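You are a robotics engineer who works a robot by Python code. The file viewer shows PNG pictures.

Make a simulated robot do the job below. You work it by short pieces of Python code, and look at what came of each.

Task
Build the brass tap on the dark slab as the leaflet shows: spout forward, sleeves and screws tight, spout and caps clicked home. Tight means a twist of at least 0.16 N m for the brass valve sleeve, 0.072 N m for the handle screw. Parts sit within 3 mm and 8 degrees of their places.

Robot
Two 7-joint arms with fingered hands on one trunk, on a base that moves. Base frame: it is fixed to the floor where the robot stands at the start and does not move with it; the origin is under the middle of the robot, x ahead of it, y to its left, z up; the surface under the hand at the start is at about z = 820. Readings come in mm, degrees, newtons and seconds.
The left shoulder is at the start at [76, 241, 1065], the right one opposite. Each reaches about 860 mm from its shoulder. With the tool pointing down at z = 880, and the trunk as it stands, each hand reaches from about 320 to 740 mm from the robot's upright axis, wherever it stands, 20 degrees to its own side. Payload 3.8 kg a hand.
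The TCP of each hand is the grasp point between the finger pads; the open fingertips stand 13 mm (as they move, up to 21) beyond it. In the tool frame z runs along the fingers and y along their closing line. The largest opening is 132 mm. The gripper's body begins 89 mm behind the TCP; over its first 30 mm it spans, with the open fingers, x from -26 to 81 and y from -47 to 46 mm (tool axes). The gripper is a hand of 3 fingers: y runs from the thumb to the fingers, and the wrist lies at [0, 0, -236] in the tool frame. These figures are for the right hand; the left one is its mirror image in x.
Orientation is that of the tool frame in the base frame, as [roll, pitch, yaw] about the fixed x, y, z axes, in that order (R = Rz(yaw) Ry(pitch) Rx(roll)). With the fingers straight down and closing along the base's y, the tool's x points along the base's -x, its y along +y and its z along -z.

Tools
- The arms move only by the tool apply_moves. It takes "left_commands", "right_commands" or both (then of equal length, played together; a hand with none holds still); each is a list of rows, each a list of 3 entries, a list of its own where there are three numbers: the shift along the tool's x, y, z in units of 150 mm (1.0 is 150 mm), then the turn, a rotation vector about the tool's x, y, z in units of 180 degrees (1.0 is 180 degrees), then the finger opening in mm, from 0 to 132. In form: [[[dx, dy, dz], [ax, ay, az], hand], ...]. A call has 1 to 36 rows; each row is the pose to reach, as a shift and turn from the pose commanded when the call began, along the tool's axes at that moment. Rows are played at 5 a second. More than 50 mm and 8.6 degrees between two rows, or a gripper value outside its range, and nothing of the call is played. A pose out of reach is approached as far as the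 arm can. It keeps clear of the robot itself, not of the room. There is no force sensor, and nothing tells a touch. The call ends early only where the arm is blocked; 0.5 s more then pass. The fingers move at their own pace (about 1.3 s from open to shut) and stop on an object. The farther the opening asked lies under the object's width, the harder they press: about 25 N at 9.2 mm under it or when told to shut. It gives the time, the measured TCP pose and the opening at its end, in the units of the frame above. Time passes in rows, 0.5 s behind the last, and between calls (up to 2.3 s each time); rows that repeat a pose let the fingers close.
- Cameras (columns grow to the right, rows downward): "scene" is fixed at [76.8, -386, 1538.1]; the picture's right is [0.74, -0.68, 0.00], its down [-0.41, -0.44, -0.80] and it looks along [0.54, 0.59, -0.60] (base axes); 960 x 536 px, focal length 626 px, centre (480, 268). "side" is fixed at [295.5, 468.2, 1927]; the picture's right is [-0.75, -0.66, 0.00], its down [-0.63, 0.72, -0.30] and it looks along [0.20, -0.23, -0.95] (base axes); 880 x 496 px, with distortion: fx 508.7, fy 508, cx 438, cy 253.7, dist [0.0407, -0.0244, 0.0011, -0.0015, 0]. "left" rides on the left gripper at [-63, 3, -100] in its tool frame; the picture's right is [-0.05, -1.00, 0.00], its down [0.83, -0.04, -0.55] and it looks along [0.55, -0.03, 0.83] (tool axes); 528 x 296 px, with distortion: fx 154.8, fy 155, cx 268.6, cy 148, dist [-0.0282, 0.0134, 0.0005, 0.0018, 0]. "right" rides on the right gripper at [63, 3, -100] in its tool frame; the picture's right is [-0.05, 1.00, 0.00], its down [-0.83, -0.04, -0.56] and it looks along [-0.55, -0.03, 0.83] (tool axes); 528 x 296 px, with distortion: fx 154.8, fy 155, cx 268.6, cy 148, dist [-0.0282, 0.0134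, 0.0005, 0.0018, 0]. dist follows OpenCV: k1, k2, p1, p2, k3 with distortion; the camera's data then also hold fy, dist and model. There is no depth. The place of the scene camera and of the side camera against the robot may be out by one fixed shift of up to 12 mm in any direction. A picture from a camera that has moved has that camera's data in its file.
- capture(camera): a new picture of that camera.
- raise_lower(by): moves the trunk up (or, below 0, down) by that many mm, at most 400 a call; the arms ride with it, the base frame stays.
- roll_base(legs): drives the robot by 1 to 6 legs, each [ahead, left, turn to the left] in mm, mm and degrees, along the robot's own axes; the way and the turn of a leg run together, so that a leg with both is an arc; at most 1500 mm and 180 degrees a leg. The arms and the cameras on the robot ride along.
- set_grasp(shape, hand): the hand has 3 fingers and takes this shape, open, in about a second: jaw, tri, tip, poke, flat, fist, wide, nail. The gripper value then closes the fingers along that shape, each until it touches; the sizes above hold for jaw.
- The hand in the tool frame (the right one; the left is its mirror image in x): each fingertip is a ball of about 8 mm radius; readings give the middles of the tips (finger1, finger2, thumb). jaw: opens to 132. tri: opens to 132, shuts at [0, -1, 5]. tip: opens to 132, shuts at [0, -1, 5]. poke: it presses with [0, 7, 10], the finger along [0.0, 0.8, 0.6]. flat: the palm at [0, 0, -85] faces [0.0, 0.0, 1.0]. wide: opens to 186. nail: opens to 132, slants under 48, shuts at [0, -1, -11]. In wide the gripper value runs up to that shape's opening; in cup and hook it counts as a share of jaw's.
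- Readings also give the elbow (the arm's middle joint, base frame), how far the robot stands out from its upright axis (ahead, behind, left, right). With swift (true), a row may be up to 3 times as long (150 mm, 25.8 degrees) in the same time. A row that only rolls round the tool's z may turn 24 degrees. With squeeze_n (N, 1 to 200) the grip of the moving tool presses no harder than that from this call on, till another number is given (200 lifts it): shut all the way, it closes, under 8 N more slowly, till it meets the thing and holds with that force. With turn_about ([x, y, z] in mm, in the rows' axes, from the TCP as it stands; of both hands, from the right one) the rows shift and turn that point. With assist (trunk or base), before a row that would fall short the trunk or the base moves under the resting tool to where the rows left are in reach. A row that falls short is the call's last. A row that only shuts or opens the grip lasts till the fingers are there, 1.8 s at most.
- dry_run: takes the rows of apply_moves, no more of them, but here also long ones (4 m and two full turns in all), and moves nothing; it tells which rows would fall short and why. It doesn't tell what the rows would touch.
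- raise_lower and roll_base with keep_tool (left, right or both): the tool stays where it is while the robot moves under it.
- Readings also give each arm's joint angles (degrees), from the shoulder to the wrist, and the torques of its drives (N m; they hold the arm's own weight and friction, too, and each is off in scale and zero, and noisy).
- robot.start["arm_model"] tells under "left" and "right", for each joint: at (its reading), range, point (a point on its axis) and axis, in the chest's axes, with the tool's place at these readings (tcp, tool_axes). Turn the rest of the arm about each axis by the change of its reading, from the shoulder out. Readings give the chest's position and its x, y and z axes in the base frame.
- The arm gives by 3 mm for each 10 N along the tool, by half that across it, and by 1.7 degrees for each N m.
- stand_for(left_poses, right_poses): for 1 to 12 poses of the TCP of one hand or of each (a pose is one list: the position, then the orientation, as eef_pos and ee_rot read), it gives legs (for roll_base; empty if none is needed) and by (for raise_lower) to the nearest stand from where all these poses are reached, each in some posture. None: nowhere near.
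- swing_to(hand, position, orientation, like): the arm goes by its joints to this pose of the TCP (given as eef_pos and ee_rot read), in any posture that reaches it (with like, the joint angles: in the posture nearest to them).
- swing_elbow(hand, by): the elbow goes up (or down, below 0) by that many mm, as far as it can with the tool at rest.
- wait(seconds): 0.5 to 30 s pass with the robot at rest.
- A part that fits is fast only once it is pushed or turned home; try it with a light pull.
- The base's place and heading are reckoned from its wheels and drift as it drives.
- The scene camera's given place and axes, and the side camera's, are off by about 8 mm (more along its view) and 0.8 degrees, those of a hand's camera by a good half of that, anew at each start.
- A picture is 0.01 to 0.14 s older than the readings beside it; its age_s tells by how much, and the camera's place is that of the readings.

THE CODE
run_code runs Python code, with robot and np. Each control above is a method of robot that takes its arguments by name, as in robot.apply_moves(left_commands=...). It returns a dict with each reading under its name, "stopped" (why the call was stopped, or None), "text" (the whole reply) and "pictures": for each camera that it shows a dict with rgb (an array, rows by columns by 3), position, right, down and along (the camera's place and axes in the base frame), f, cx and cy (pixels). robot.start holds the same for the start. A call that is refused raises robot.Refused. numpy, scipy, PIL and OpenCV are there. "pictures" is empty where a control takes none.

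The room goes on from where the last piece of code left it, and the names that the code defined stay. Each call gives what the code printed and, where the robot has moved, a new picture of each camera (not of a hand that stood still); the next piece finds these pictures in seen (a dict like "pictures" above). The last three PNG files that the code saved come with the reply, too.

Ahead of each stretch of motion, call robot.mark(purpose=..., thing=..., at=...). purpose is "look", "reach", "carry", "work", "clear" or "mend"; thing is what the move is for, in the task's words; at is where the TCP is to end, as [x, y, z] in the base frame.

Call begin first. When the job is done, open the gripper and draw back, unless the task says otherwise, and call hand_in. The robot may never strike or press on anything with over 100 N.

Request:
begin()

```text
The code runs in /workdir/runs/start0.
t: 0.0
left_eef_pos: [292.3, 329.1, 1188.1]
left_ee_rot: [180.0, 0.1, 180.0]
left_width: 132.1
left_shape: jaw
left_fingertips: [[-12.5, 74.1, 4.7], [12.4, 74.2, 5.0], [0.1, -74.8, 3.3]]
left_joint angles: [51.0, 132.3, 18.5, 104.2, -35.9, 114.2, -50.5]
left_joint torques: [2.68, 8.42, 3.34, -3.33, -0.07, 0.03, -0.01]
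left_elbow: [77.7, 480.5, 1283.2]
right_eef_pos: [438.6, -19.9, 986.8]
right_ee_rot: [-180.0, 0.0, -180.0]
right_width: 132.0
right_shape: jaw
right_fingertips: [[11.5, 74.0, 4.4], [-11.6, 73.7, 5.3], [-0.2, -75.4, 3.8]]
right_joint angles: [111.9, 38.3, -47.8, 102.1, 95.9, -115.2, -0.5]
right_joint torques: [14.02, 4.46, 5.65, -0.62, 0.0, 0.11, 0.11]
right_elbow: [407.1, -286.6, 1094.1]
trunk travel left (down, up): [-375.0, 107.0]
robot x, y, heading: [-0.5, 0.7, -0.2]
stands out: [491.0, 280.0, 562.0, 351.0]
chest position: [41.0, -0.3, 1074.4]
chest axes: [[0.8929, 0.0, -0.4503], [0.0, 1.0, 0.0], [0.4503, 0.0, 0.8929]]
at 0 s; pictures: scene, right, left, side
```

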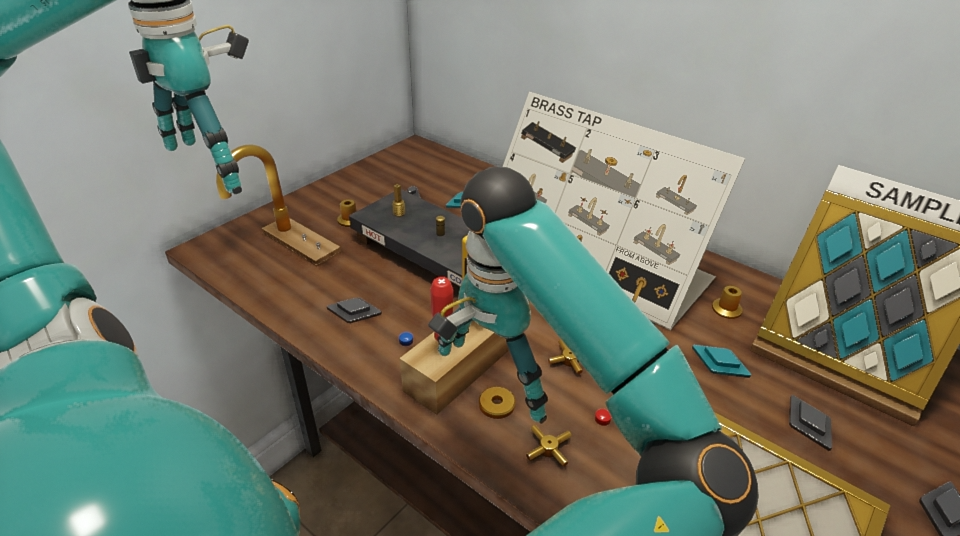

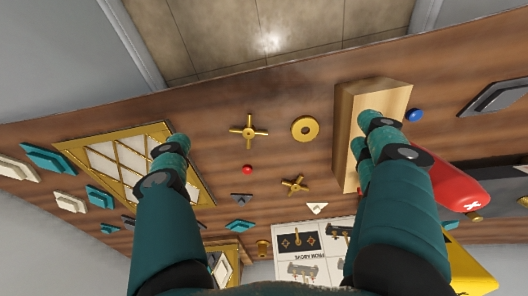

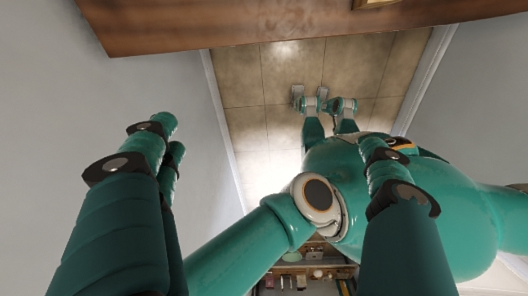

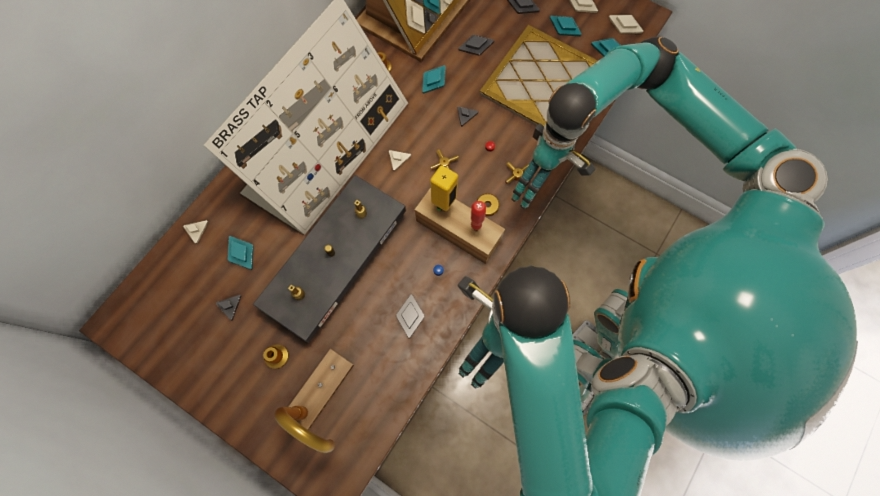

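```python
from PIL import Image
import cv2
P=robot.start['pictures']
for k,v in P.items():
    print(k,{a:(b if a!='rgb' else b.shape) for a,b in v.items()})
def crop(pic,box,s,name):
    im=Image.fromarray(pic['rgb'] if isinstance(pic,dict) else pic).crop(box)
    im=im.resize((int(im.width*s),int(im.height*s)),Image.LANCZOS); im.save(name)
crop(P['scene'],(490,80,760,330),4.5,'a.png')
crop(P['side'],(195,0,420,240),4.8,'b.png')
print(robot.start.keys())
print(robot.start['arm_model'])
```

```text
scene {'position': array([  76.8, -386. , 1538.1]), 'right': array([ 0.7374, -0.6755,  0.    ]), 'down': array([-0.4053, -0.4424, -0.8   ]), 'along': array([ 0.5404,  0.5899, -0.6   ]), 'f': 625.6, 'cx': 480.0, 'cy': 268.0, 'age_s': 0.022, 'rgb': (536, 960, 3)}
right {'position': array([ 376.3,  -15.9, 1088.1]), 'right': array([0.0523, 0.9987, 0.0016]), 'down': array([ 0.8306, -0.0444,  0.555 ]), 'along': array([ 0.5543, -0.0277, -0.8319]), 'f': 154.8, 'cx': 268.6, 'cy': 148.0, 'fy': 155.0, 'dist': array([-0.0282,  0.0134,  0.0005,  0.0018,  0.    ]), 'model': 'radial', 'age_s': 0.023, 'rgb': (296, 528, 3)}
left {'position': array([ 353.2,  333.4, 1287.3]), 'right': array([ 5.270e-02, -9.986e-01,  6.000e-04]), 'down': array([-0.8308, -0.0435,  0.5548]), 'along': array([-0.5541, -0.0298, -0.832 ]), 'f': 154.8, 'cx': 268.6, 'cy': 148.0, 'fy': 155.0, 'dist': array([-0.0282,  0.0134,  0.0005,  0.0018,  0.    ]), 'model': 'radial', 'age_s': 0.028, 'rgb': (296, 528, 3)}
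side {'position': array([ 295.5,  468.2, 1927. ]), 'right': array([-0.7511, -0.6602,  0.    ]), 'down': array([-0.6289,  0.7155, -0.3041]), 'along': array([ 0.2008, -0.2284, -0.9526]), 'f': 508.7, 'cx': 438.0, 'cy': 253.7, 'fy': 508.0, 'dist': array([ 0.0407, -0.0244,  0.0011, -0.0015,  0.    ]), 'model': 'radial', 'age_s': 0.037, 'rgb': (496, 880, 3)}
dict_keys(['stopped', 'text', 't', 'left_eef_pos', 'left_ee_rot', 'left_width', 'left_shape', 'left_fingertips', 'left_joint angles', 'left_joint torques', 'left_elbow', 'right_eef_pos', 'right_ee_rot', 'right_width', 'right_shape', 'right_fingertips', 'right_joint angles', 'right_joint torques', 'right_elbow', 'trunk travel left (down, up)', 'robot x, y, heading', 'stands out', 'chest position', 'chest axes', 'pictures', 'arm_model'])
{'left': {'at': [51.03, 132.34, 18.45, 104.16, -35.9, 114.23, -50.5], 'range': [[-66.0, 170.0], [-23.0, 147.0], [-147.0, 147.0], [2.0, 144.0], [-164.0, 164.0], [-115.0, 115.0], [-172.0, 172.0]], 'point': [[20.0, 173.9, 0.0], [35.9, 240.7, 7.2], [3.9, 316.7, 57.8], [-59.6, 482.2, 200.6], [-24.2, 446.6, 286.7], [65.5, 329.3, 425.1], [90.3, 329.3, 376.0]], 'axis': [[0.0, -0.9553, -0.2955], [0.6289, -0.2298, 0.7428], [0.3305, -0.7857, -0.5229], [0.8666, 0.4721, -0.1616], [-0.4433, 0.5798, -0.6836], [0.5677, 0.7718, 0.2864], [-0.4507, 0.0002, 0.8927]], 'slides': [False, False, False, False, False, False, False], 'tcp': [172.0, 329.2, 214.1], 'tool_axes': [[-0.8927, -0.0002, -0.4507], [-0.0001, 1.0, -0.0003], [0.4507, -0.0002, -0.8927]]}, 'right': {'at': [111.9, 38.35, -47.78, 102.15, 95.94, -115.17, -0.52], 'range': [[-66.0, 170.0], [-23.0, 147.0], [-147.0, 147.0], [2.0, 144.0], [-164.0, 164.0], [-115.0, 115.0], [-172.0, 172.0]], 'point': [[20.0, -173.9, 0.0], [38.9, -234.6, 26.8], [122.6, -258.0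, 69.2], [317.8, -286.8, 182.7], [325.3, -202.2, 234.9], [287.9, -19.1, 312.5], [312.7, -19.1, 263.4]], 'axis': [[0.0, -0.9553, 0.2955], [0.373, -0.2742, -0.8864], [0.8653, -0.242, 0.4389], [-0.5012, -0.4224, 0.7552], [-0.1846, 0.9049, 0.3836], [0.8927, -0.0089, 0.4506], [0.4506, 0.0004, -0.8927]], 'slides': [False, False, False, False, False, False, False], 'tcp': [394.4, -19.0, 101.5], 'tool_axes': [[-0.8927, -0.0002, -0.4506], [-0.0003, 1.0, 0.0003], [0.4506, 0.0004, -0.8927]]}}
at 0 s; pictures: a.png, b.png
```

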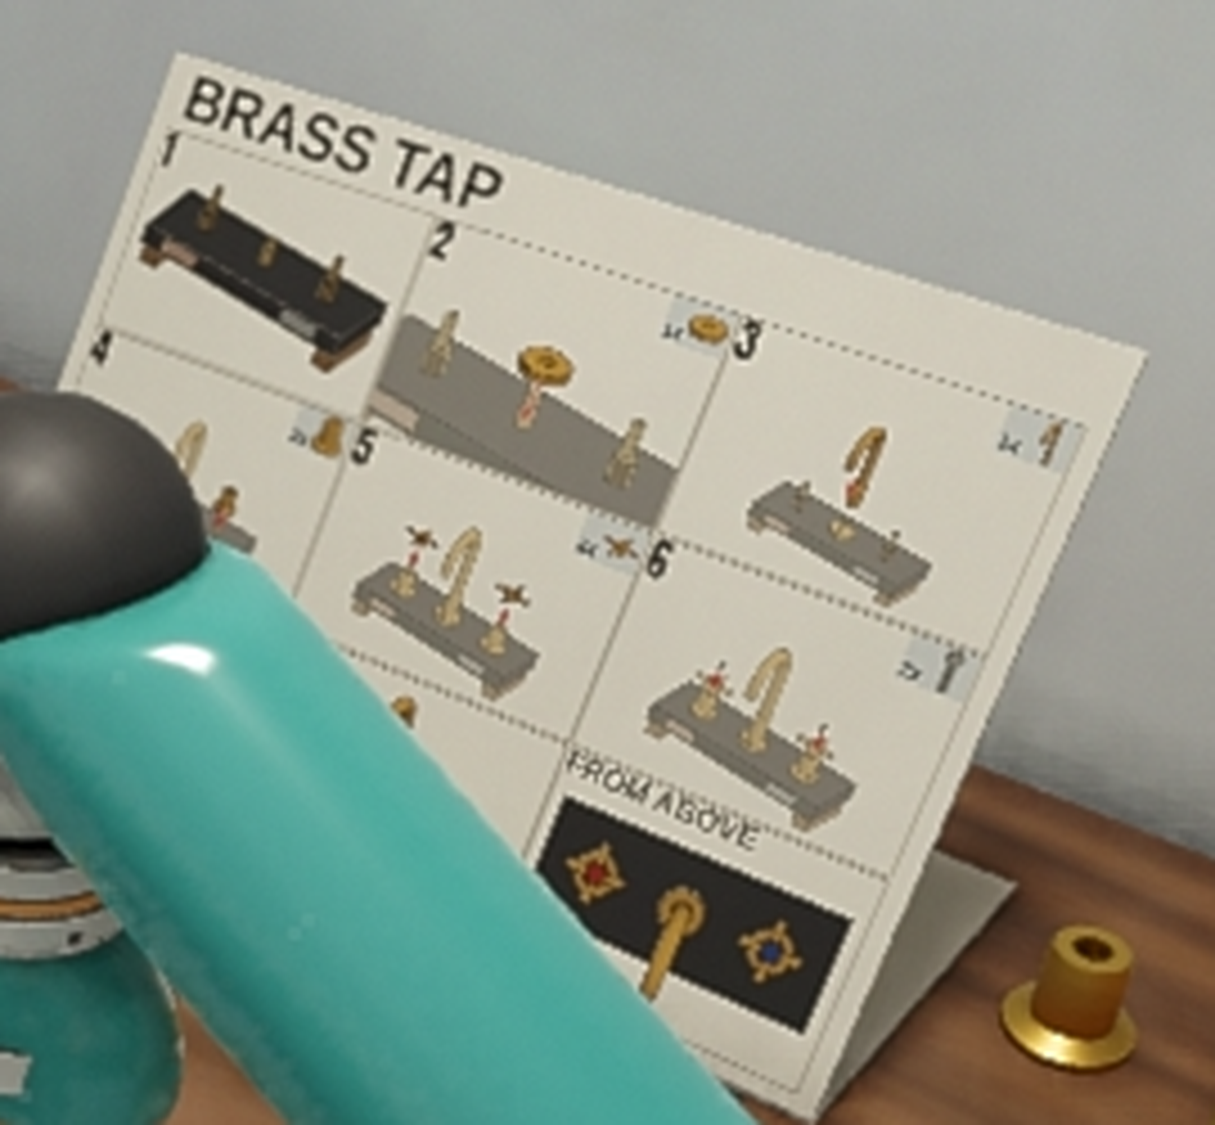

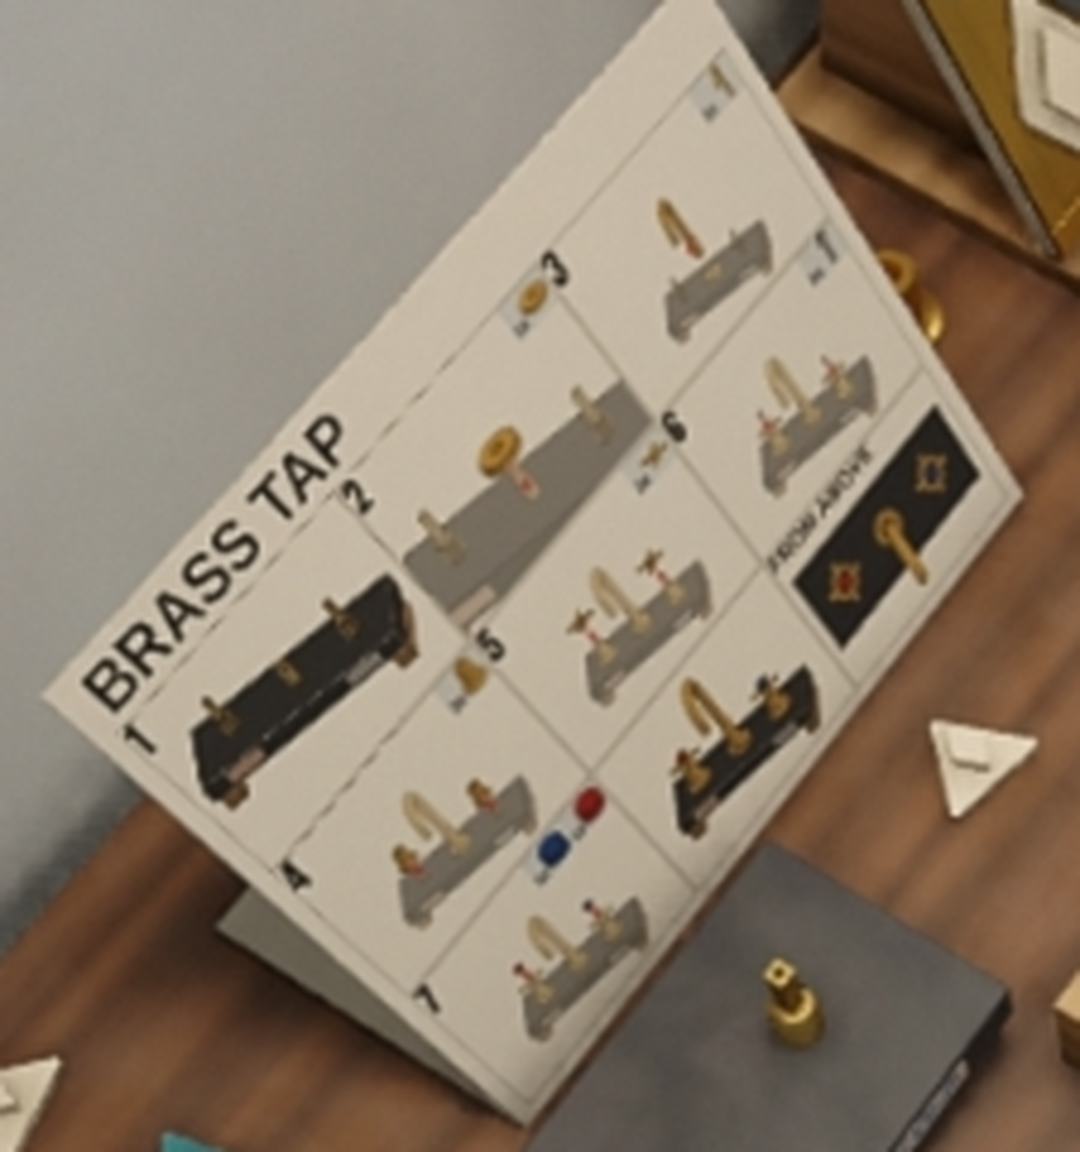

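```python
crop(P['scene'],(210,130,480,340),4.6,'a.png')
crop(P['side'],(240,165,430,465),4.2,'b.png')
crop(P['side'],(390,120,560,290),6.5,'c.png')
```

```text
at 0 s; pictures: a.png, b.png, c.png
```

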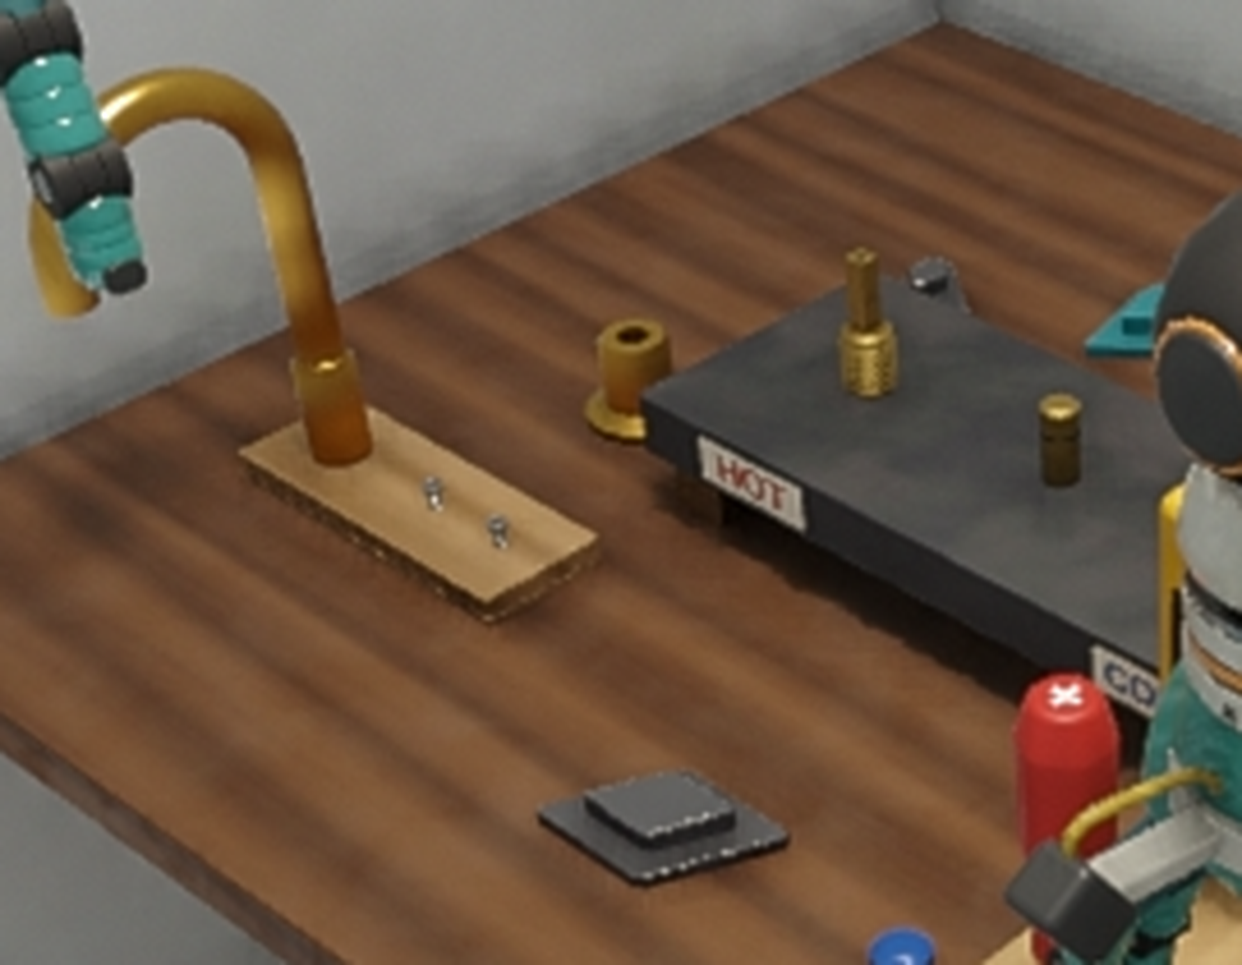

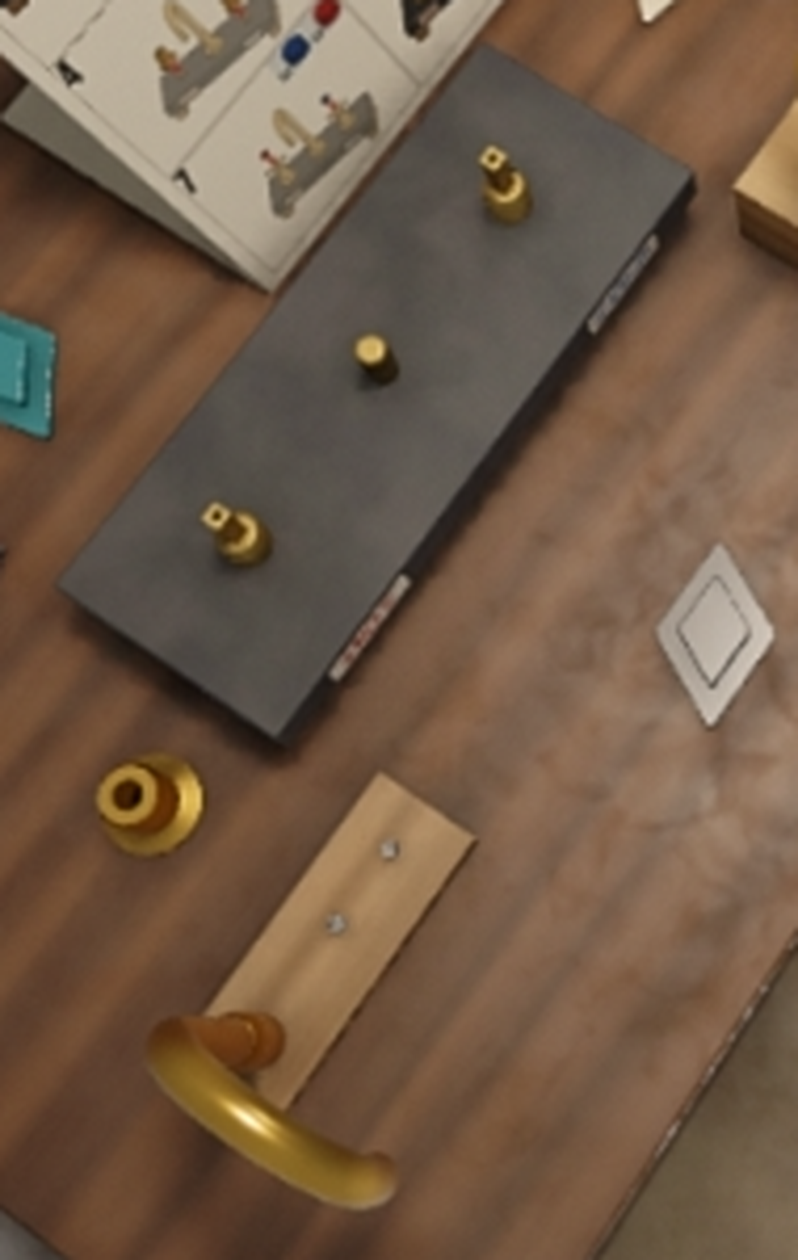

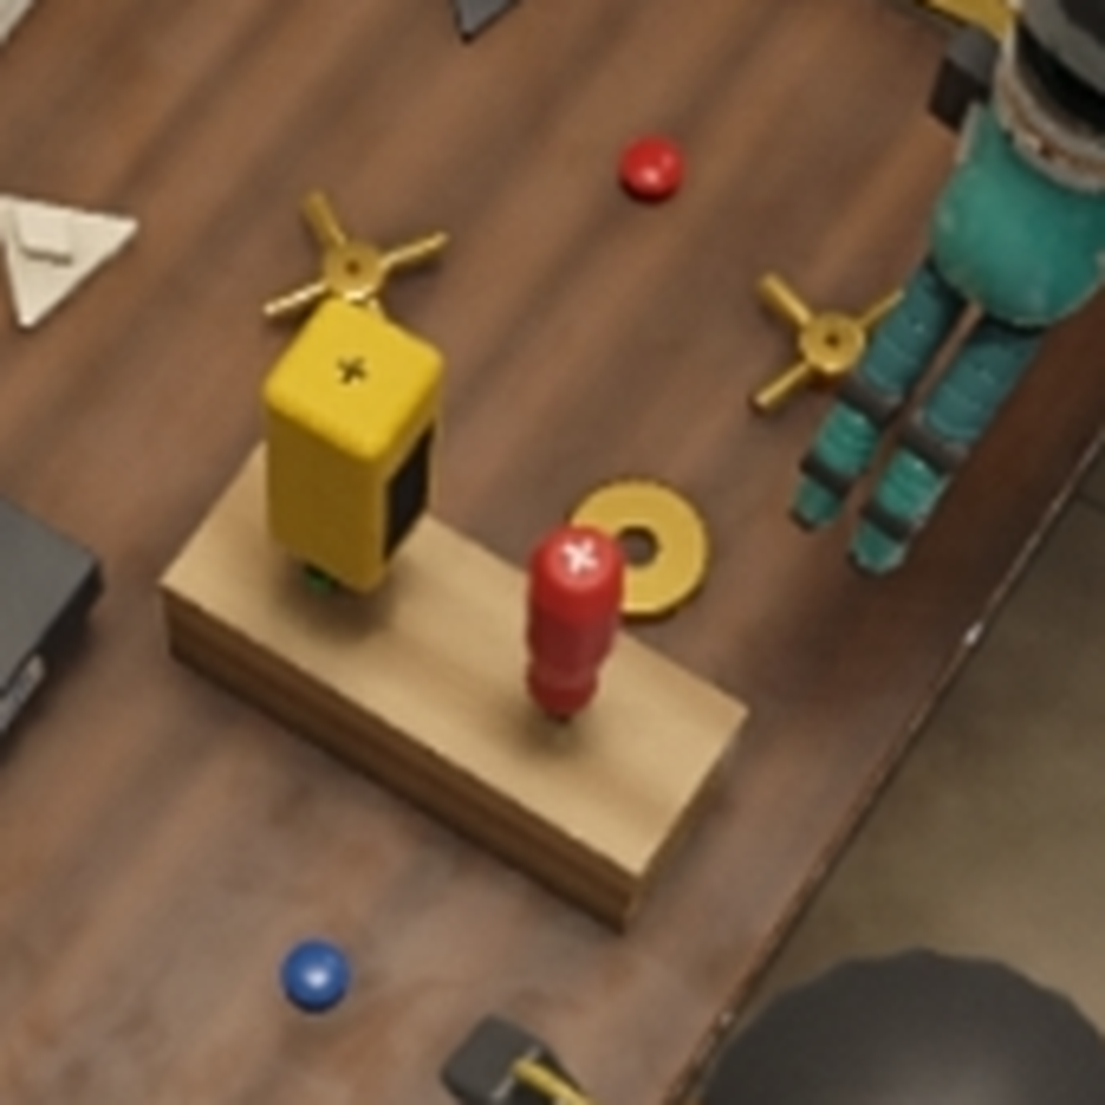

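```python
crop(P['scene'],(380,220,640,480),4.4,'a.png')
crop(P['right'],(200,60,528,296),4,'b.png')
def camK(c):
    return np.array([[c['f'],0,c['cx']],[0,c.get('fy',c['f']),c['cy']],[0,0,1.]]), np.array(c.get('dist',np.zeros(5)),float)
def camR(c):
    return np.array([c['right'],c['down'],c['along']],float).T
def ray(c,uv):
    K,d=camK(c)
    p=cv2.undistortPoints(np.array([[uv]],float),K,d)[0,0]
    v=camR(c)@np.array([p[0],p[1],1.]); return np.array(c['position'],float),v/np.linalg.norm(v)
def proj(c,X):
    K,d=camK(c); X=np.atleast_2d(np.array(X,float))
    Y=(X-c['position'])@camR(c)
    uv,_=cv2.projectPoints(Y.reshape(-1,1,3),np.zeros(3),np.zeros(3),K,d)
    return uv.reshape(-1,2).squeeze()
def onz(c,uv,z):
    o,v=ray(c,uv); return o+v*(z-o[2])/v[2]
def tri(*obs):
    A=np.zeros((3,3));b=np.zeros(3);rs=[]
    for c,uv in obs:
        o,v=ray(c,uv);M=np.eye(3)-np.outer(v,v);A+=M;b+=M@o;rs.append((o,M))
    X=np.linalg.solve(A,b)
    return X,[round(float(np.linalg.norm(M@(X-o))),1) for o,M in rs]
np.set_printoptions(precision=1,suppress=True,linewidth=160)
sc,sd,rc=P['scene'],P['side'],P['right']
def A(x,y): return (210+x/4.6-.5,130+y/4.6-.5)
def B(x,y): return (240+x/4.2-.5,165+y/4.2-.5)
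def C(x,y): return (390+x/6.5-.5,120+y/6.5-.5)
pts={'hot_top':(A(861,257),B(217,517)),'mid_top':(A(1060,405),B(371,350)),'sleeveL_top':(A(633,334),B(127,795)),
'screw1':(A(432,485),B(336,923)),'screw2':(A(498,524),B(389,849)),'slabFL':(A(643,388),B(283,738)),
'blue':(A(902,955),C(315,975)),'red_drv':(A(1066,693),C(579,556)),'boardc':(A(598,537),B(381,773)),'boardd':(A(490,600),B(475,840))}
for k,(a,b) in pts.items(): print(k,tri((sc,a),(sd,b)))
```

```text
hot_top (array([663.1, 478.7, 959.6]), [5.2, 5.2])
mid_top (array([678.5, 371.7, 931.9]), [5.3, 5.3])
sleeveL_top (array([623.6, 602.1, 885. ]), [6.0, 6.0])
screw1 (array([509.1, 580.3, 867.5]), [6.7, 6.7])
screw2 (array([515.4, 539.3, 865.4]), [6.3, 6.3])
slabFL (array([584. , 532.6, 904.4]), [3.7, 3.7])
blue (array([493.6, 238.7, 845.3]), [6.0, 6.0])
red_drv (array([ 486.3,  130.4, 1027.9]), [5.3, 5.3])
boardc (array([546.9, 516.6, 855.7]), [6.0, 6.0])
boardd (array([490.4, 509. , 854.7]), [5.0, 5.0])
at 0 s; pictures: a.png, b.png
```

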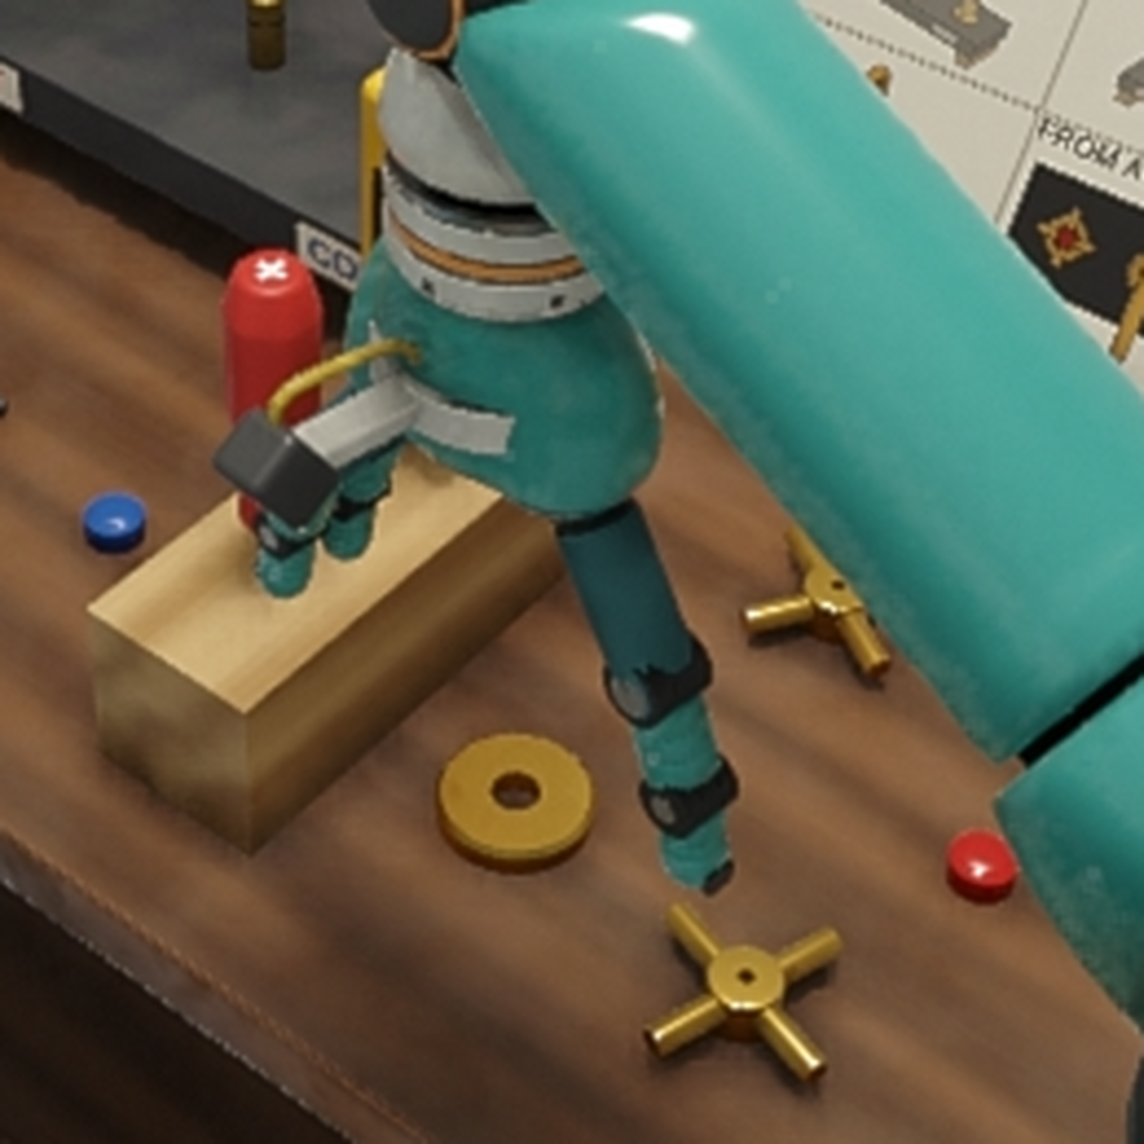

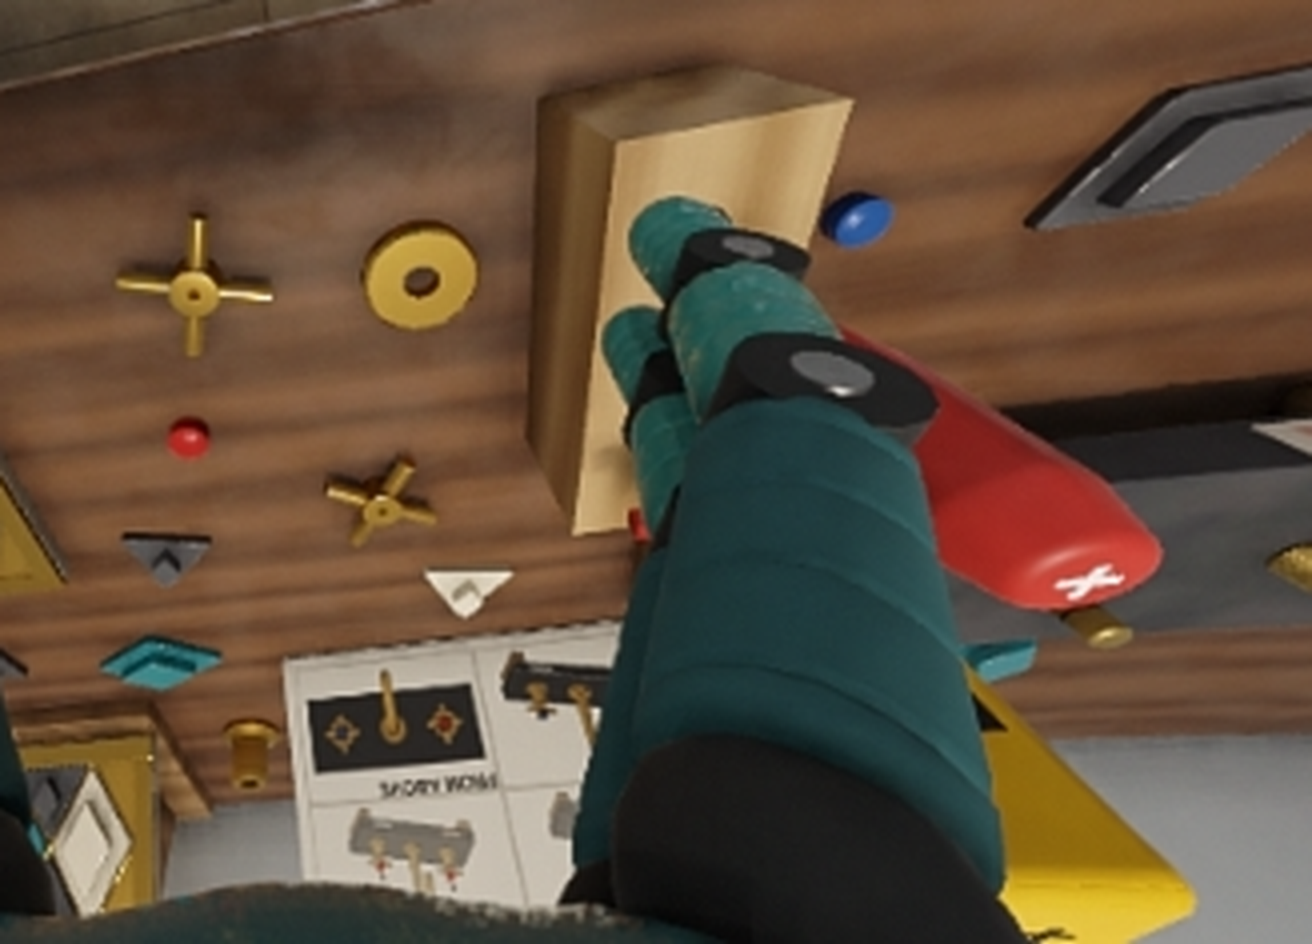

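```python
def zoom(pic,cs,r=14,s=12,name='z.png',cols=4,marks=None):
    # tiles with pixel grids; cs list of centres
    from PIL import ImageDraw
    tiles=[]
    for i,c in enumerate(cs):
        p=pic[i] if isinstance(pic,list) else pic
        rgb=p['rgb'] if isinstance(p,dict) else p
        x0,y0=int(round(c[0]))-r,int(round(c[1]))-r
        im=Image.fromarray(rgb).crop((x0,y0,x0+2*r+1,y0+2*r+1)).resize(((2*r+1)*s,)*2,Image.BICUBIC)
        d=ImageDraw.Draw(im)
        X,Y=(c[0]-x0+.5)*s,(c[1]-y0+.5)*s
        for a,b in(((-9,0),(-3,0)),((3,0),(9,0)),((0,-9),(0,-3)),((0,3),(0,9))):
            d.line([X+a[0],Y+a[1],X+b[0],Y+b[1]],fill=(0,255,255))
        d.text((3,3),f"{i}: {c[0]:.1f},{c[1]:.1f}",fill=(255,255,255))
        tiles.append(im)
    W=tiles[0].width; rows=(len(tiles)+cols-1)//cols
    out=Image.new('RGB',(W*min(cols,len(tiles)),W*rows))
    for i,t in enumerate(tiles): out.paste(t,((i%cols)*W,(i//cols)*W))
    out.save(name)
def D(x,y): return (380+x/4.4-.5,220+y/4.4-.5)
def E(x,y): return (200+x/4-.5,60+y/4-.5)
for k,o in {'ring':[(sc,D(516,790)),(sd,C(637,546)),(rc,E(421,280))],'h1':[(sc,D(746,976)),(sd,C(832,340)),(rc,E(194,294))],'h2':[(sc,D(836,584)),(sd,C(353,268)),(rc,E(381,511))],
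 'red':[(sc,D(982,860)),(sd,C(652,169)),(rc,E(188,440))],'sleeveR':[(sc,(490+1093/4.5-.5,80+946/4.5-.5)),(rc,E(249,781))],'blk':[(sc,D(90,608)),(sd,C(640,874)),(rc,E(853,100))],'blk2':[(sc,D(246,712)),(sd,C(748,711)),(rc,E(617,142))]}.items():
    print(k,tri(*o), tri(*o[-2:]))
for uv in [(166,252),(300,360),(416,136)]: print(onz(sc,uv,820))
for uv in [(80,332),(380,468),(672,10)]: print(onz(sd,uv,820))
from scipy.spatial.transform import Rotation as Rot
def Rof(e): return Rot.from_euler('xyz',e,degrees=True).as_matrix()
S=robot.start
cs=[];pp=[]
for h in('right','left'):
    for t in S[h+'_fingertips']:
        X=np.array(S[h+'_eef_pos'])+Rof(S[h+'_ee_rot'])@np.array(t)
        for c in (sc,sd): cs.append(proj(c,X));pp.append(c)
zoom(pp,cs,r=18,s=8,name='a.png')
cs=[];pp=[]
for h in('right','left'):
    for t in S[h+'_fingertips']:
        X=np.array(S[h+'_eef_pos'])+Rof(S[h+'_ee_rot'])@np.array(t)
        cs.append(proj(P[h],X));pp.append(P[h])
zoom(pp,cs,r=24,s=8,name='b.png',cols=3)
```

```text
ring (array([510.3,  44.1, 842.5]), [4.9, 8.5, 5.8]) (array([514.6,  41.5, 834.7]), [6.3, 6.3])
h1 (array([507.4, -59.2, 850. ]), [4.3, 9.0, 5.0]) (array([513.6, -64.7, 838.1]), [6.4, 6.4])
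h2 (array([657.1,  32. , 846.2]), [6.3, 9.2, 6.7]) (array([664.7,  27.7, 836.4]), [6.1, 6.1])
red (array([604.1, -75.5, 837.2]), [4.8, 9.0, 5.9]) (array([613.8, -83.1, 822.4]), [5.6, 5.6])
sleeveR (array([955.3, -66.2, 863.8]), [4.9, 4.9]) (array([955.3, -66.2, 863.8]), [4.9, 4.9])
blk (array([425.5, 154.6, 900.4]), [6.2, 6.6, 5.2]) (array([427.8, 152.1, 896.7]), [4.7, 4.7])
blk2 (array([434.5,  87.1, 900.5]), [5.2, 6.9, 4.6]) (array([437. ,  85.1, 896.6]), [5.0, 5.0])
[300.6 779.1 820. ]
[345.6 333.7 820. ]
[993.5 866.9 820. ]
[988.6 840.9 820. ]
[318.6 617.2 820. ]
[ 510.9 -722.6  820. ]
at 0 s; pictures: a.png, b.png
```

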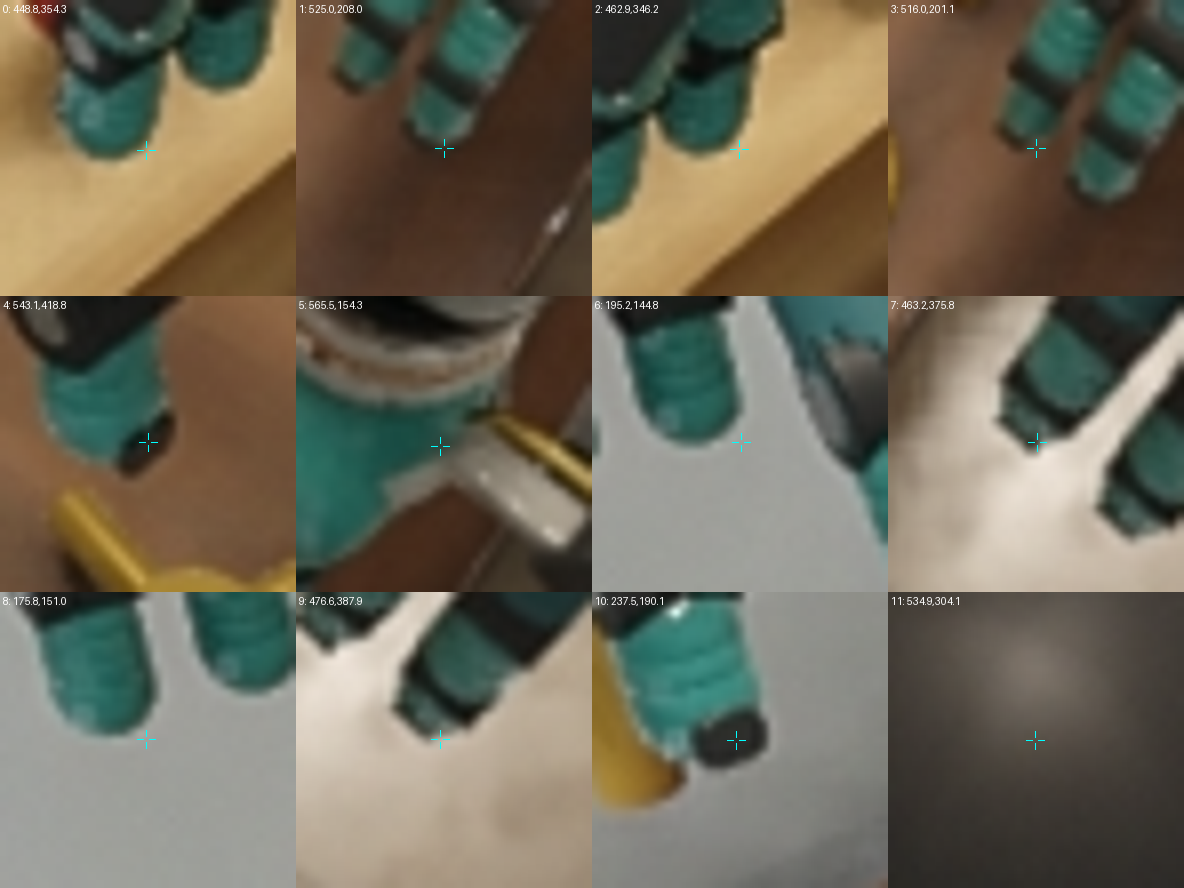

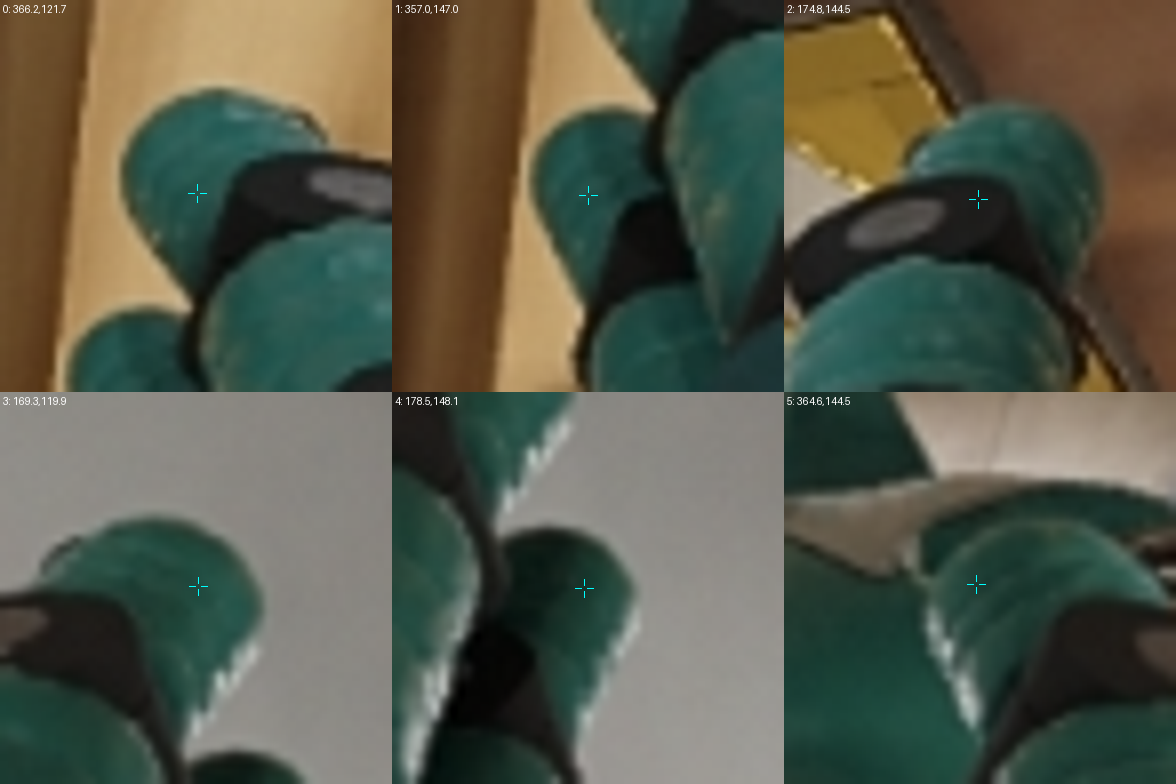

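```python
from scipy.optimize import least_squares
PICS={}   # id -> dict(cam,pic,stand)
OBS=[]    # (picid, point, uv, sigma)
KNOWN={}  # point -> (X, sigma, stand)
ZREL={}   # point -> (height above the table, sigma)
STAND=0
def addpic(pid,cam,pic,stand=None):
    PICS[pid]=dict(cam=cam,pic=pic,stand=STAND if stand is None else stand)
def ob(pid,pt,uv,s=0.5):
    global OBS
    OBS=[o for o in OBS if not(o[0]==pid and o[1]==pt)]+[(pid,pt,np.array(uv,float),s)]
CAL={k:np.zeros(6) for k in('scene','side','left','right')}
DRIFT={0:np.zeros(3)}; STANDPOS={0:np.zeros(3)}; PT={}; ZT=820.
def s2w(X,st,dr=None):
    d=(DRIFT if dr is None else dr)[st]; R=Rot.from_euler('z',d[2],degrees=True).as_matrix()
    return (np.array(X)-STANDPOS[st])@R.T+STANDPOS[st]+np.array([d[0],d[1],0]),R
def w2s(X,st=None):
    st=STAND if st is None else st
    d=DRIFT[st]; R=Rot.from_euler('z',d[2],degrees=True).as_matrix()
    return (np.array(X)-STANDPOS[st]-np.array([d[0],d[1],0]))@R+STANDPOS[st]
def fix(pic,cam,stand=None,cal=None,dr=None):
    k=(CAL if cal is None else cal)[cam]; R=camR(pic)
    U,_,Vt=np.linalg.svd(R);R=U@Vt
    p=np.array(pic['position'])+R@k[:3]; R=R@Rot.from_rotvec(np.radians(k[3:])).as_matrix()
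    if cam in('left','right'):
        p,Rz=s2w(p,STAND if stand is None else stand,dr); R=Rz@R
    c=dict(pic); c.update(position=p,right=R[:,0],down=R[:,1],along=R[:,2]); return c
def FP(pid): 
    e=PICS[pid]; return fix(e['pic'],e['cam'],e['stand'])
def fproj(c,X):
    Y=(X-c['position'])@camR(c); x=Y[:,0]/Y[:,2];y=Y[:,1]/Y[:,2]
    k1,k2,p1,p2,k3=c.get('dist',np.zeros(5)); r=x*x+y*y; g=1+k1*r+k2*r*r
    return np.c_[c['f']*(x*g+2*p1*x*y+p2*(r+2*x*x))+c['cx'],c.get('fy',c['f'])*(y*g+p1*(r+2*y*y)+2*p2*x*y)+c['cy']]
EXTRA=[]
def BA(verbose=True,thr=1.2):
    global ZT
    names=sorted({o[1] for o in OBS}); ix={n:i for i,n in enumerate(names)}
    for n in names:
        if n not in PT:
            os_=[(FP(o[0]),o[2]) for o in OBS if o[1]==n]
            PT[n]=np.array(KNOWN[n][0],float) if n in KNOWN else (tri(*os_)[0] if len(os_)>1 else onz(*os_[0],ZT+ZREL.get(n,(0,0))[0]))
    cams=list(CAL); sts=[s for s in DRIFT if s!=0]
    x0=np.r_[np.concatenate([CAL[c] for c in cams]),ZT,np.concatenate([DRIFT[s] for s in sts]+[[]]),np.concatenate([PT[n] for n in names])]
    grp={}
    for o in OBS: grp.setdefault(o[0],[]).append(o)
    grp={k:(np.array([ix[o[1]] for o in v]),np.array([o[2] for o in v]),np.array([o[3] for o in v])[:,None]) for k,v in grp.items()}
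    def un(x):
        cal={c:x[6*i:6*i+6] for i,c in enumerate(cams)}; dr={0:np.zeros(3)}
        for i,s in enumerate(sts): dr[s]=x[25+3*i:28+3*i]
        return cal,x[24],dr,x[25+3*len(sts):].reshape(-1,3)
    def f(x):
        cal,zt,dr,X=un(x); r=[]
        for pid,(ii,uv,s) in grp.items():
            e=PICS[pid]; r.append(((fproj(fix(e['pic'],e['cam'],e['stand'],cal,dr),X[ii])-uv)/s).ravel())
        for c in cams:
            sg=np.array([8,8,10,.6,.6,.6]) if c in('scene','side') else np.array([3,3,4,.4,.4,.4])
            r.append(cal[c]/sg)
        r.append([(zt-820)/6])
        for s in sts: r.append(dr[s]/np.array([8,8,.8]))
        for n,(K,s,st) in KNOWN.items():
            if n in ix: r.append((X[ix[n]]-s2w(K,st,dr)[0])/s)
        for n,(h,s) in ZREL.items():
            if n in ix: r.append([(X[ix[n]][2]-zt-h)/s])
        for g in EXTRA: r.append(np.atleast_1d(g(lambda n:X[ix[n]])))
        return np.concatenate(r)
    res=least_squares(f,x0,loss='soft_l1',f_scale=2,max_nfev=40)
    cal,ZT,dr,X=un(res.x); CAL.update(cal); DRIFT.update(dr)
    for n in names: PT[n]=X[ix[n]]
    cov=np.linalg.pinv(res.jac.T@res.jac); sdv=np.sqrt(np.diag(cov))
    global SD; SD={n:sdv[25+3*len(sts):].reshape(-1,3)[ix[n]] for n in names}
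    if verbose:
        for i,c in enumerate(cams): print(c,np.round(CAL[c],2).tolist(),'sd',np.round(sdv[6*i:6*i+6],2).tolist())
        print('ZT',round(ZT,1),round(sdv[24],1),{s:np.round(DRIFT[s],2).tolist() for s in sts},'cost',round(res.cost,1),'n',len(OBS))
        for o in OBS:
            e=proj(FP(o[0]),PT[o[1]])-o[2]
            if np.linalg.norm(e)>max(thr,2.2*o[3]): print('  res',o[0],o[1],e)
for k in P: addpic(k+'0',k,P[k])
for k,(a,b) in pts.items(): ob('scene0',k,a); ob('side0',k,b)
for k,o in {'ring':[('scene0',D(516,790)),('side0',C(637,546)),('right0',E(421,280))],'h1':[('scene0',D(746,976)),('side0',C(832,340)),('right0',E(194,294))],'h2':[('scene0',D(836,584)),('side0',C(353,268)),('right0',E(381,511))],
 'red':[('scene0',D(982,860)),('side0',C(652,169)),('right0',E(188,440))],'sleeveR':[('scene0',(490+1093/4.5-.5,80+946/4.5-.5)),('right0',E(249,781))],'blk':[('scene0',D(90,608)),('side0',C(640,874)),('right0',E(853,100))],'blk2':[('scene0',D(246,712)),('side0',C(748,711)),('right0',E(617,142))],
 'blk2b':[('scene0',D(248,853)),('right0',E(538,100))],'blkb':[('scene0',D(100,750)),('side0',C(626,930)),('right0',E(728,63))],'mid_top':[('right0',E(1108,634))],'red_drv':[('right0',E(1090,581))],'blue':[('right0',E(864,221))],
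 'leafBR':[('scene0',(490+817/4.5-.5,80+1120/4.5-.5)),('side0',(195+1023/4.8-.5,495/4.8-.5)),('right0',E(285,660))],'leafTL':[('scene0',(490+177/4.5-.5,80+52/4.5-.5)),('side0',(195+42/4.8-.5,695/4.8-.5))]}.items():
    for pid,uv in o: ob(pid,k,uv,0.8 if k in('red','blue') else .5)
ZREL['blk2b']=(0,.5);ZREL['blkb']=(0,.5)
for h in('right','left'):
    for i,t in enumerate(S[h+'_fingertips']):
        KNOWN[f'tip0{h}{i}']=(np.array(S[h+'_eef_pos'])+Rof(S[h+'_ee_rot'])@np.array(t),1.0,0)
for pid,n,uv in[('scene0','right0',(444.2,349)),('scene0','right1',(458.5,341.1)),('scene0','right2',(537.7,414.8)),('scene0','left0',(188.8,138.6)),('scene0','left1',(170.3,144)),('scene0','left2',(231.8,185.1)),
 ('side0','right0',(524.5,203.6)),('side0','right1',(515.5,196.9)),('side0','left0',(463.5,371.3)),('side0','left1',(476.4,383)),
 ('right0','right0',(369.2,119.3)),('right0','right1',(360.9,145.5)),('right0','right2',(178.6,142.4)),('left0','left0',(165.1,122)),('left0','left1',(174.3,150)),('left0','left2',(370,146.5))]:
    ob(pid,'tip0'+n,uv,1.2)
BA()
for n in PT:
    if not n.startswith('tip'): print(n,PT[n],SD[n])
```

```text
scene [1.76, -1.11, 1.01, -0.53, 0.29, -0.15] sd [3.27, 3.74, 2.36, 0.27, 0.23, 0.15]
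side [-2.71, 3.61, 1.24, -0.28, 0.23, 0.02] sd [3.94, 3.6, 3.47, 0.21, 0.24, 0.21]
left [-0.32, -1.59, 5.23, 0.05, -0.03, 0.05] sd [1.3, 1.06, 1.32, 0.39, 0.38, 0.33]
right [-2.95, 1.46, -0.22, -0.06, 0.12, 0.21] sd [1.03, 0.88, 1.05, 0.25, 0.24, 0.2]
ZT 825.7 2.1 {} cost 22.1 n 69
  res scene0 blk2b [ 1.2 -0.1]
blk [426.3 155.9 891.3] [1.1 1.2 1.6]
blk2 [435.9  87.5 889.9] [1.1 1.1 1.8]
blk2b [434.6  85.8 825.6] [1.5 1.4 2.1]
blkb [424.9 156.  825.8] [1.3 1.3 2. ]
blue [494.6 239.  829.4] [1.6 1.5 2.1]
boardc [549.9 520.5 836.3] [2.3 2.2 3. ]
boardd [492.6 512.9 835.7] [2.2 2.1 2.9]
h1 [509.2 -62.3 839.2] [1.5 1.2 2.2]
h2 [658.5  30.  838.9] [2.  1.4 2.4]
hot_top [667.5 481.7 941.9] [2.2 2.  2.8]
leafBR [838.5 -38.  823.8] [2.7 1.9 2.9]
leafTL [ 930.4  397.2 1082.5] [2.8 2.2 3. ]
mid_top [682.5 373.2 914.5] [2.  1.7 2.4]
red [605.7 -78.6 829.1] [2.2 1.5 2.9]
red_drv [ 486.7  130.  1016.2] [1.  1.1 1.1]
ring [512.6  43.1 831.3] [1.5 1.2 2.3]
screw1 [511.8 585.5 847.6] [2.4 2.4 3.1]
screw2 [518.  543.8 846.1] [2.3 2.2 3. ]
slabFL [587.6 536.5 885.8] [2.4 2.3 3. ]
sleeveL_top [628.2 607.3 864.5] [2.7 2.5 3.5]
sleeveR [960.5 -72.  860.3] [4.7 2.4 3.8]
at 0 s; pictures: none, as the robot has not moved
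```

```python
sc,sd,rc,lc=[FP(k+'0') for k in('scene','side','right','left')]
crop(P['left'],(220,0,528,296),4,'a.png')
crop(P['side'],(520,200,880,496),3.4,'b.png')
crop(P['scene'],(150,300,560,536),3,'c.png')
print('feet',onz(lc,(297,86),20),onz(lc,(323,87),20),onz(lc,(297,86),100))
print('leg',onz(sc,(312,452),0))
for uv in [(166,252),(300,360),(520,522)]: print(onz(sc,uv,824))
print('leafTR',tri((sc,(744.6,157.7)),(sd,(341,-4))), onz(sc,(744.6,157.7),1082.5), onz(sc,(715.7,275.5),824))
def dn(p,yaw=180): return list(map(float,p))+[180,0,yaw]
for name,kw in {'farsleeve':dict(right_poses=[dn((960,-72,850))]),
 'R all':dict(right_poses=[dn((513,43,830)),dn((682,373,940)),dn((697,265,1100)),dn((667,482,1100)),dn((509,-62,830)),dn((487,130,1100))]),
 'R hot':dict(right_poses=[dn((667,482,1100))]),
 'both':dict(right_poses=[dn((513,43,830)),dn((682,373,940)),dn((697,265,1100)),dn((509,-62,830))],left_poses=[dn((667,482,1100)),dn((697,265,980)),dn((512,585,840)),dn((682,373,1100))])}.items():
    try: print(name,robot.stand_for(**kw)['text'])
    except Exception as e: print(name,e)
```

```text
feet [100.9  99.4  20. ] [ 104.6 -104.2   20. ] [116.8 114.3 100. ]
leg [485.8 768.1   0. ]
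[299.1 745.3 824. ]
[343.6 314.  824. ]
[ 403.1 -112.1  824. ]
leafTR (array([ 984. ,  -16.9, 1080.3]), [2.4, 2.4]) [ 984.3  -18.4 1082.5] [1023.2  -12.3  824. ]
farsleeve legs: [[300.0, -75.0, 0.0], [0.0, 0.0, 30.0]]
by: 0.0
R all legs: [[225.0, 450.0, 0.0]]
by: 0.0
R hot legs: [[225.0, 375.0, 0.0], [0.0, 0.0, 15.0]]
by: 0.0
both legs: [[225.0, 225.0, 0.0]]
by: 100.0
at 0 s; pictures: scene, side, a.png, b.png, c.png
```

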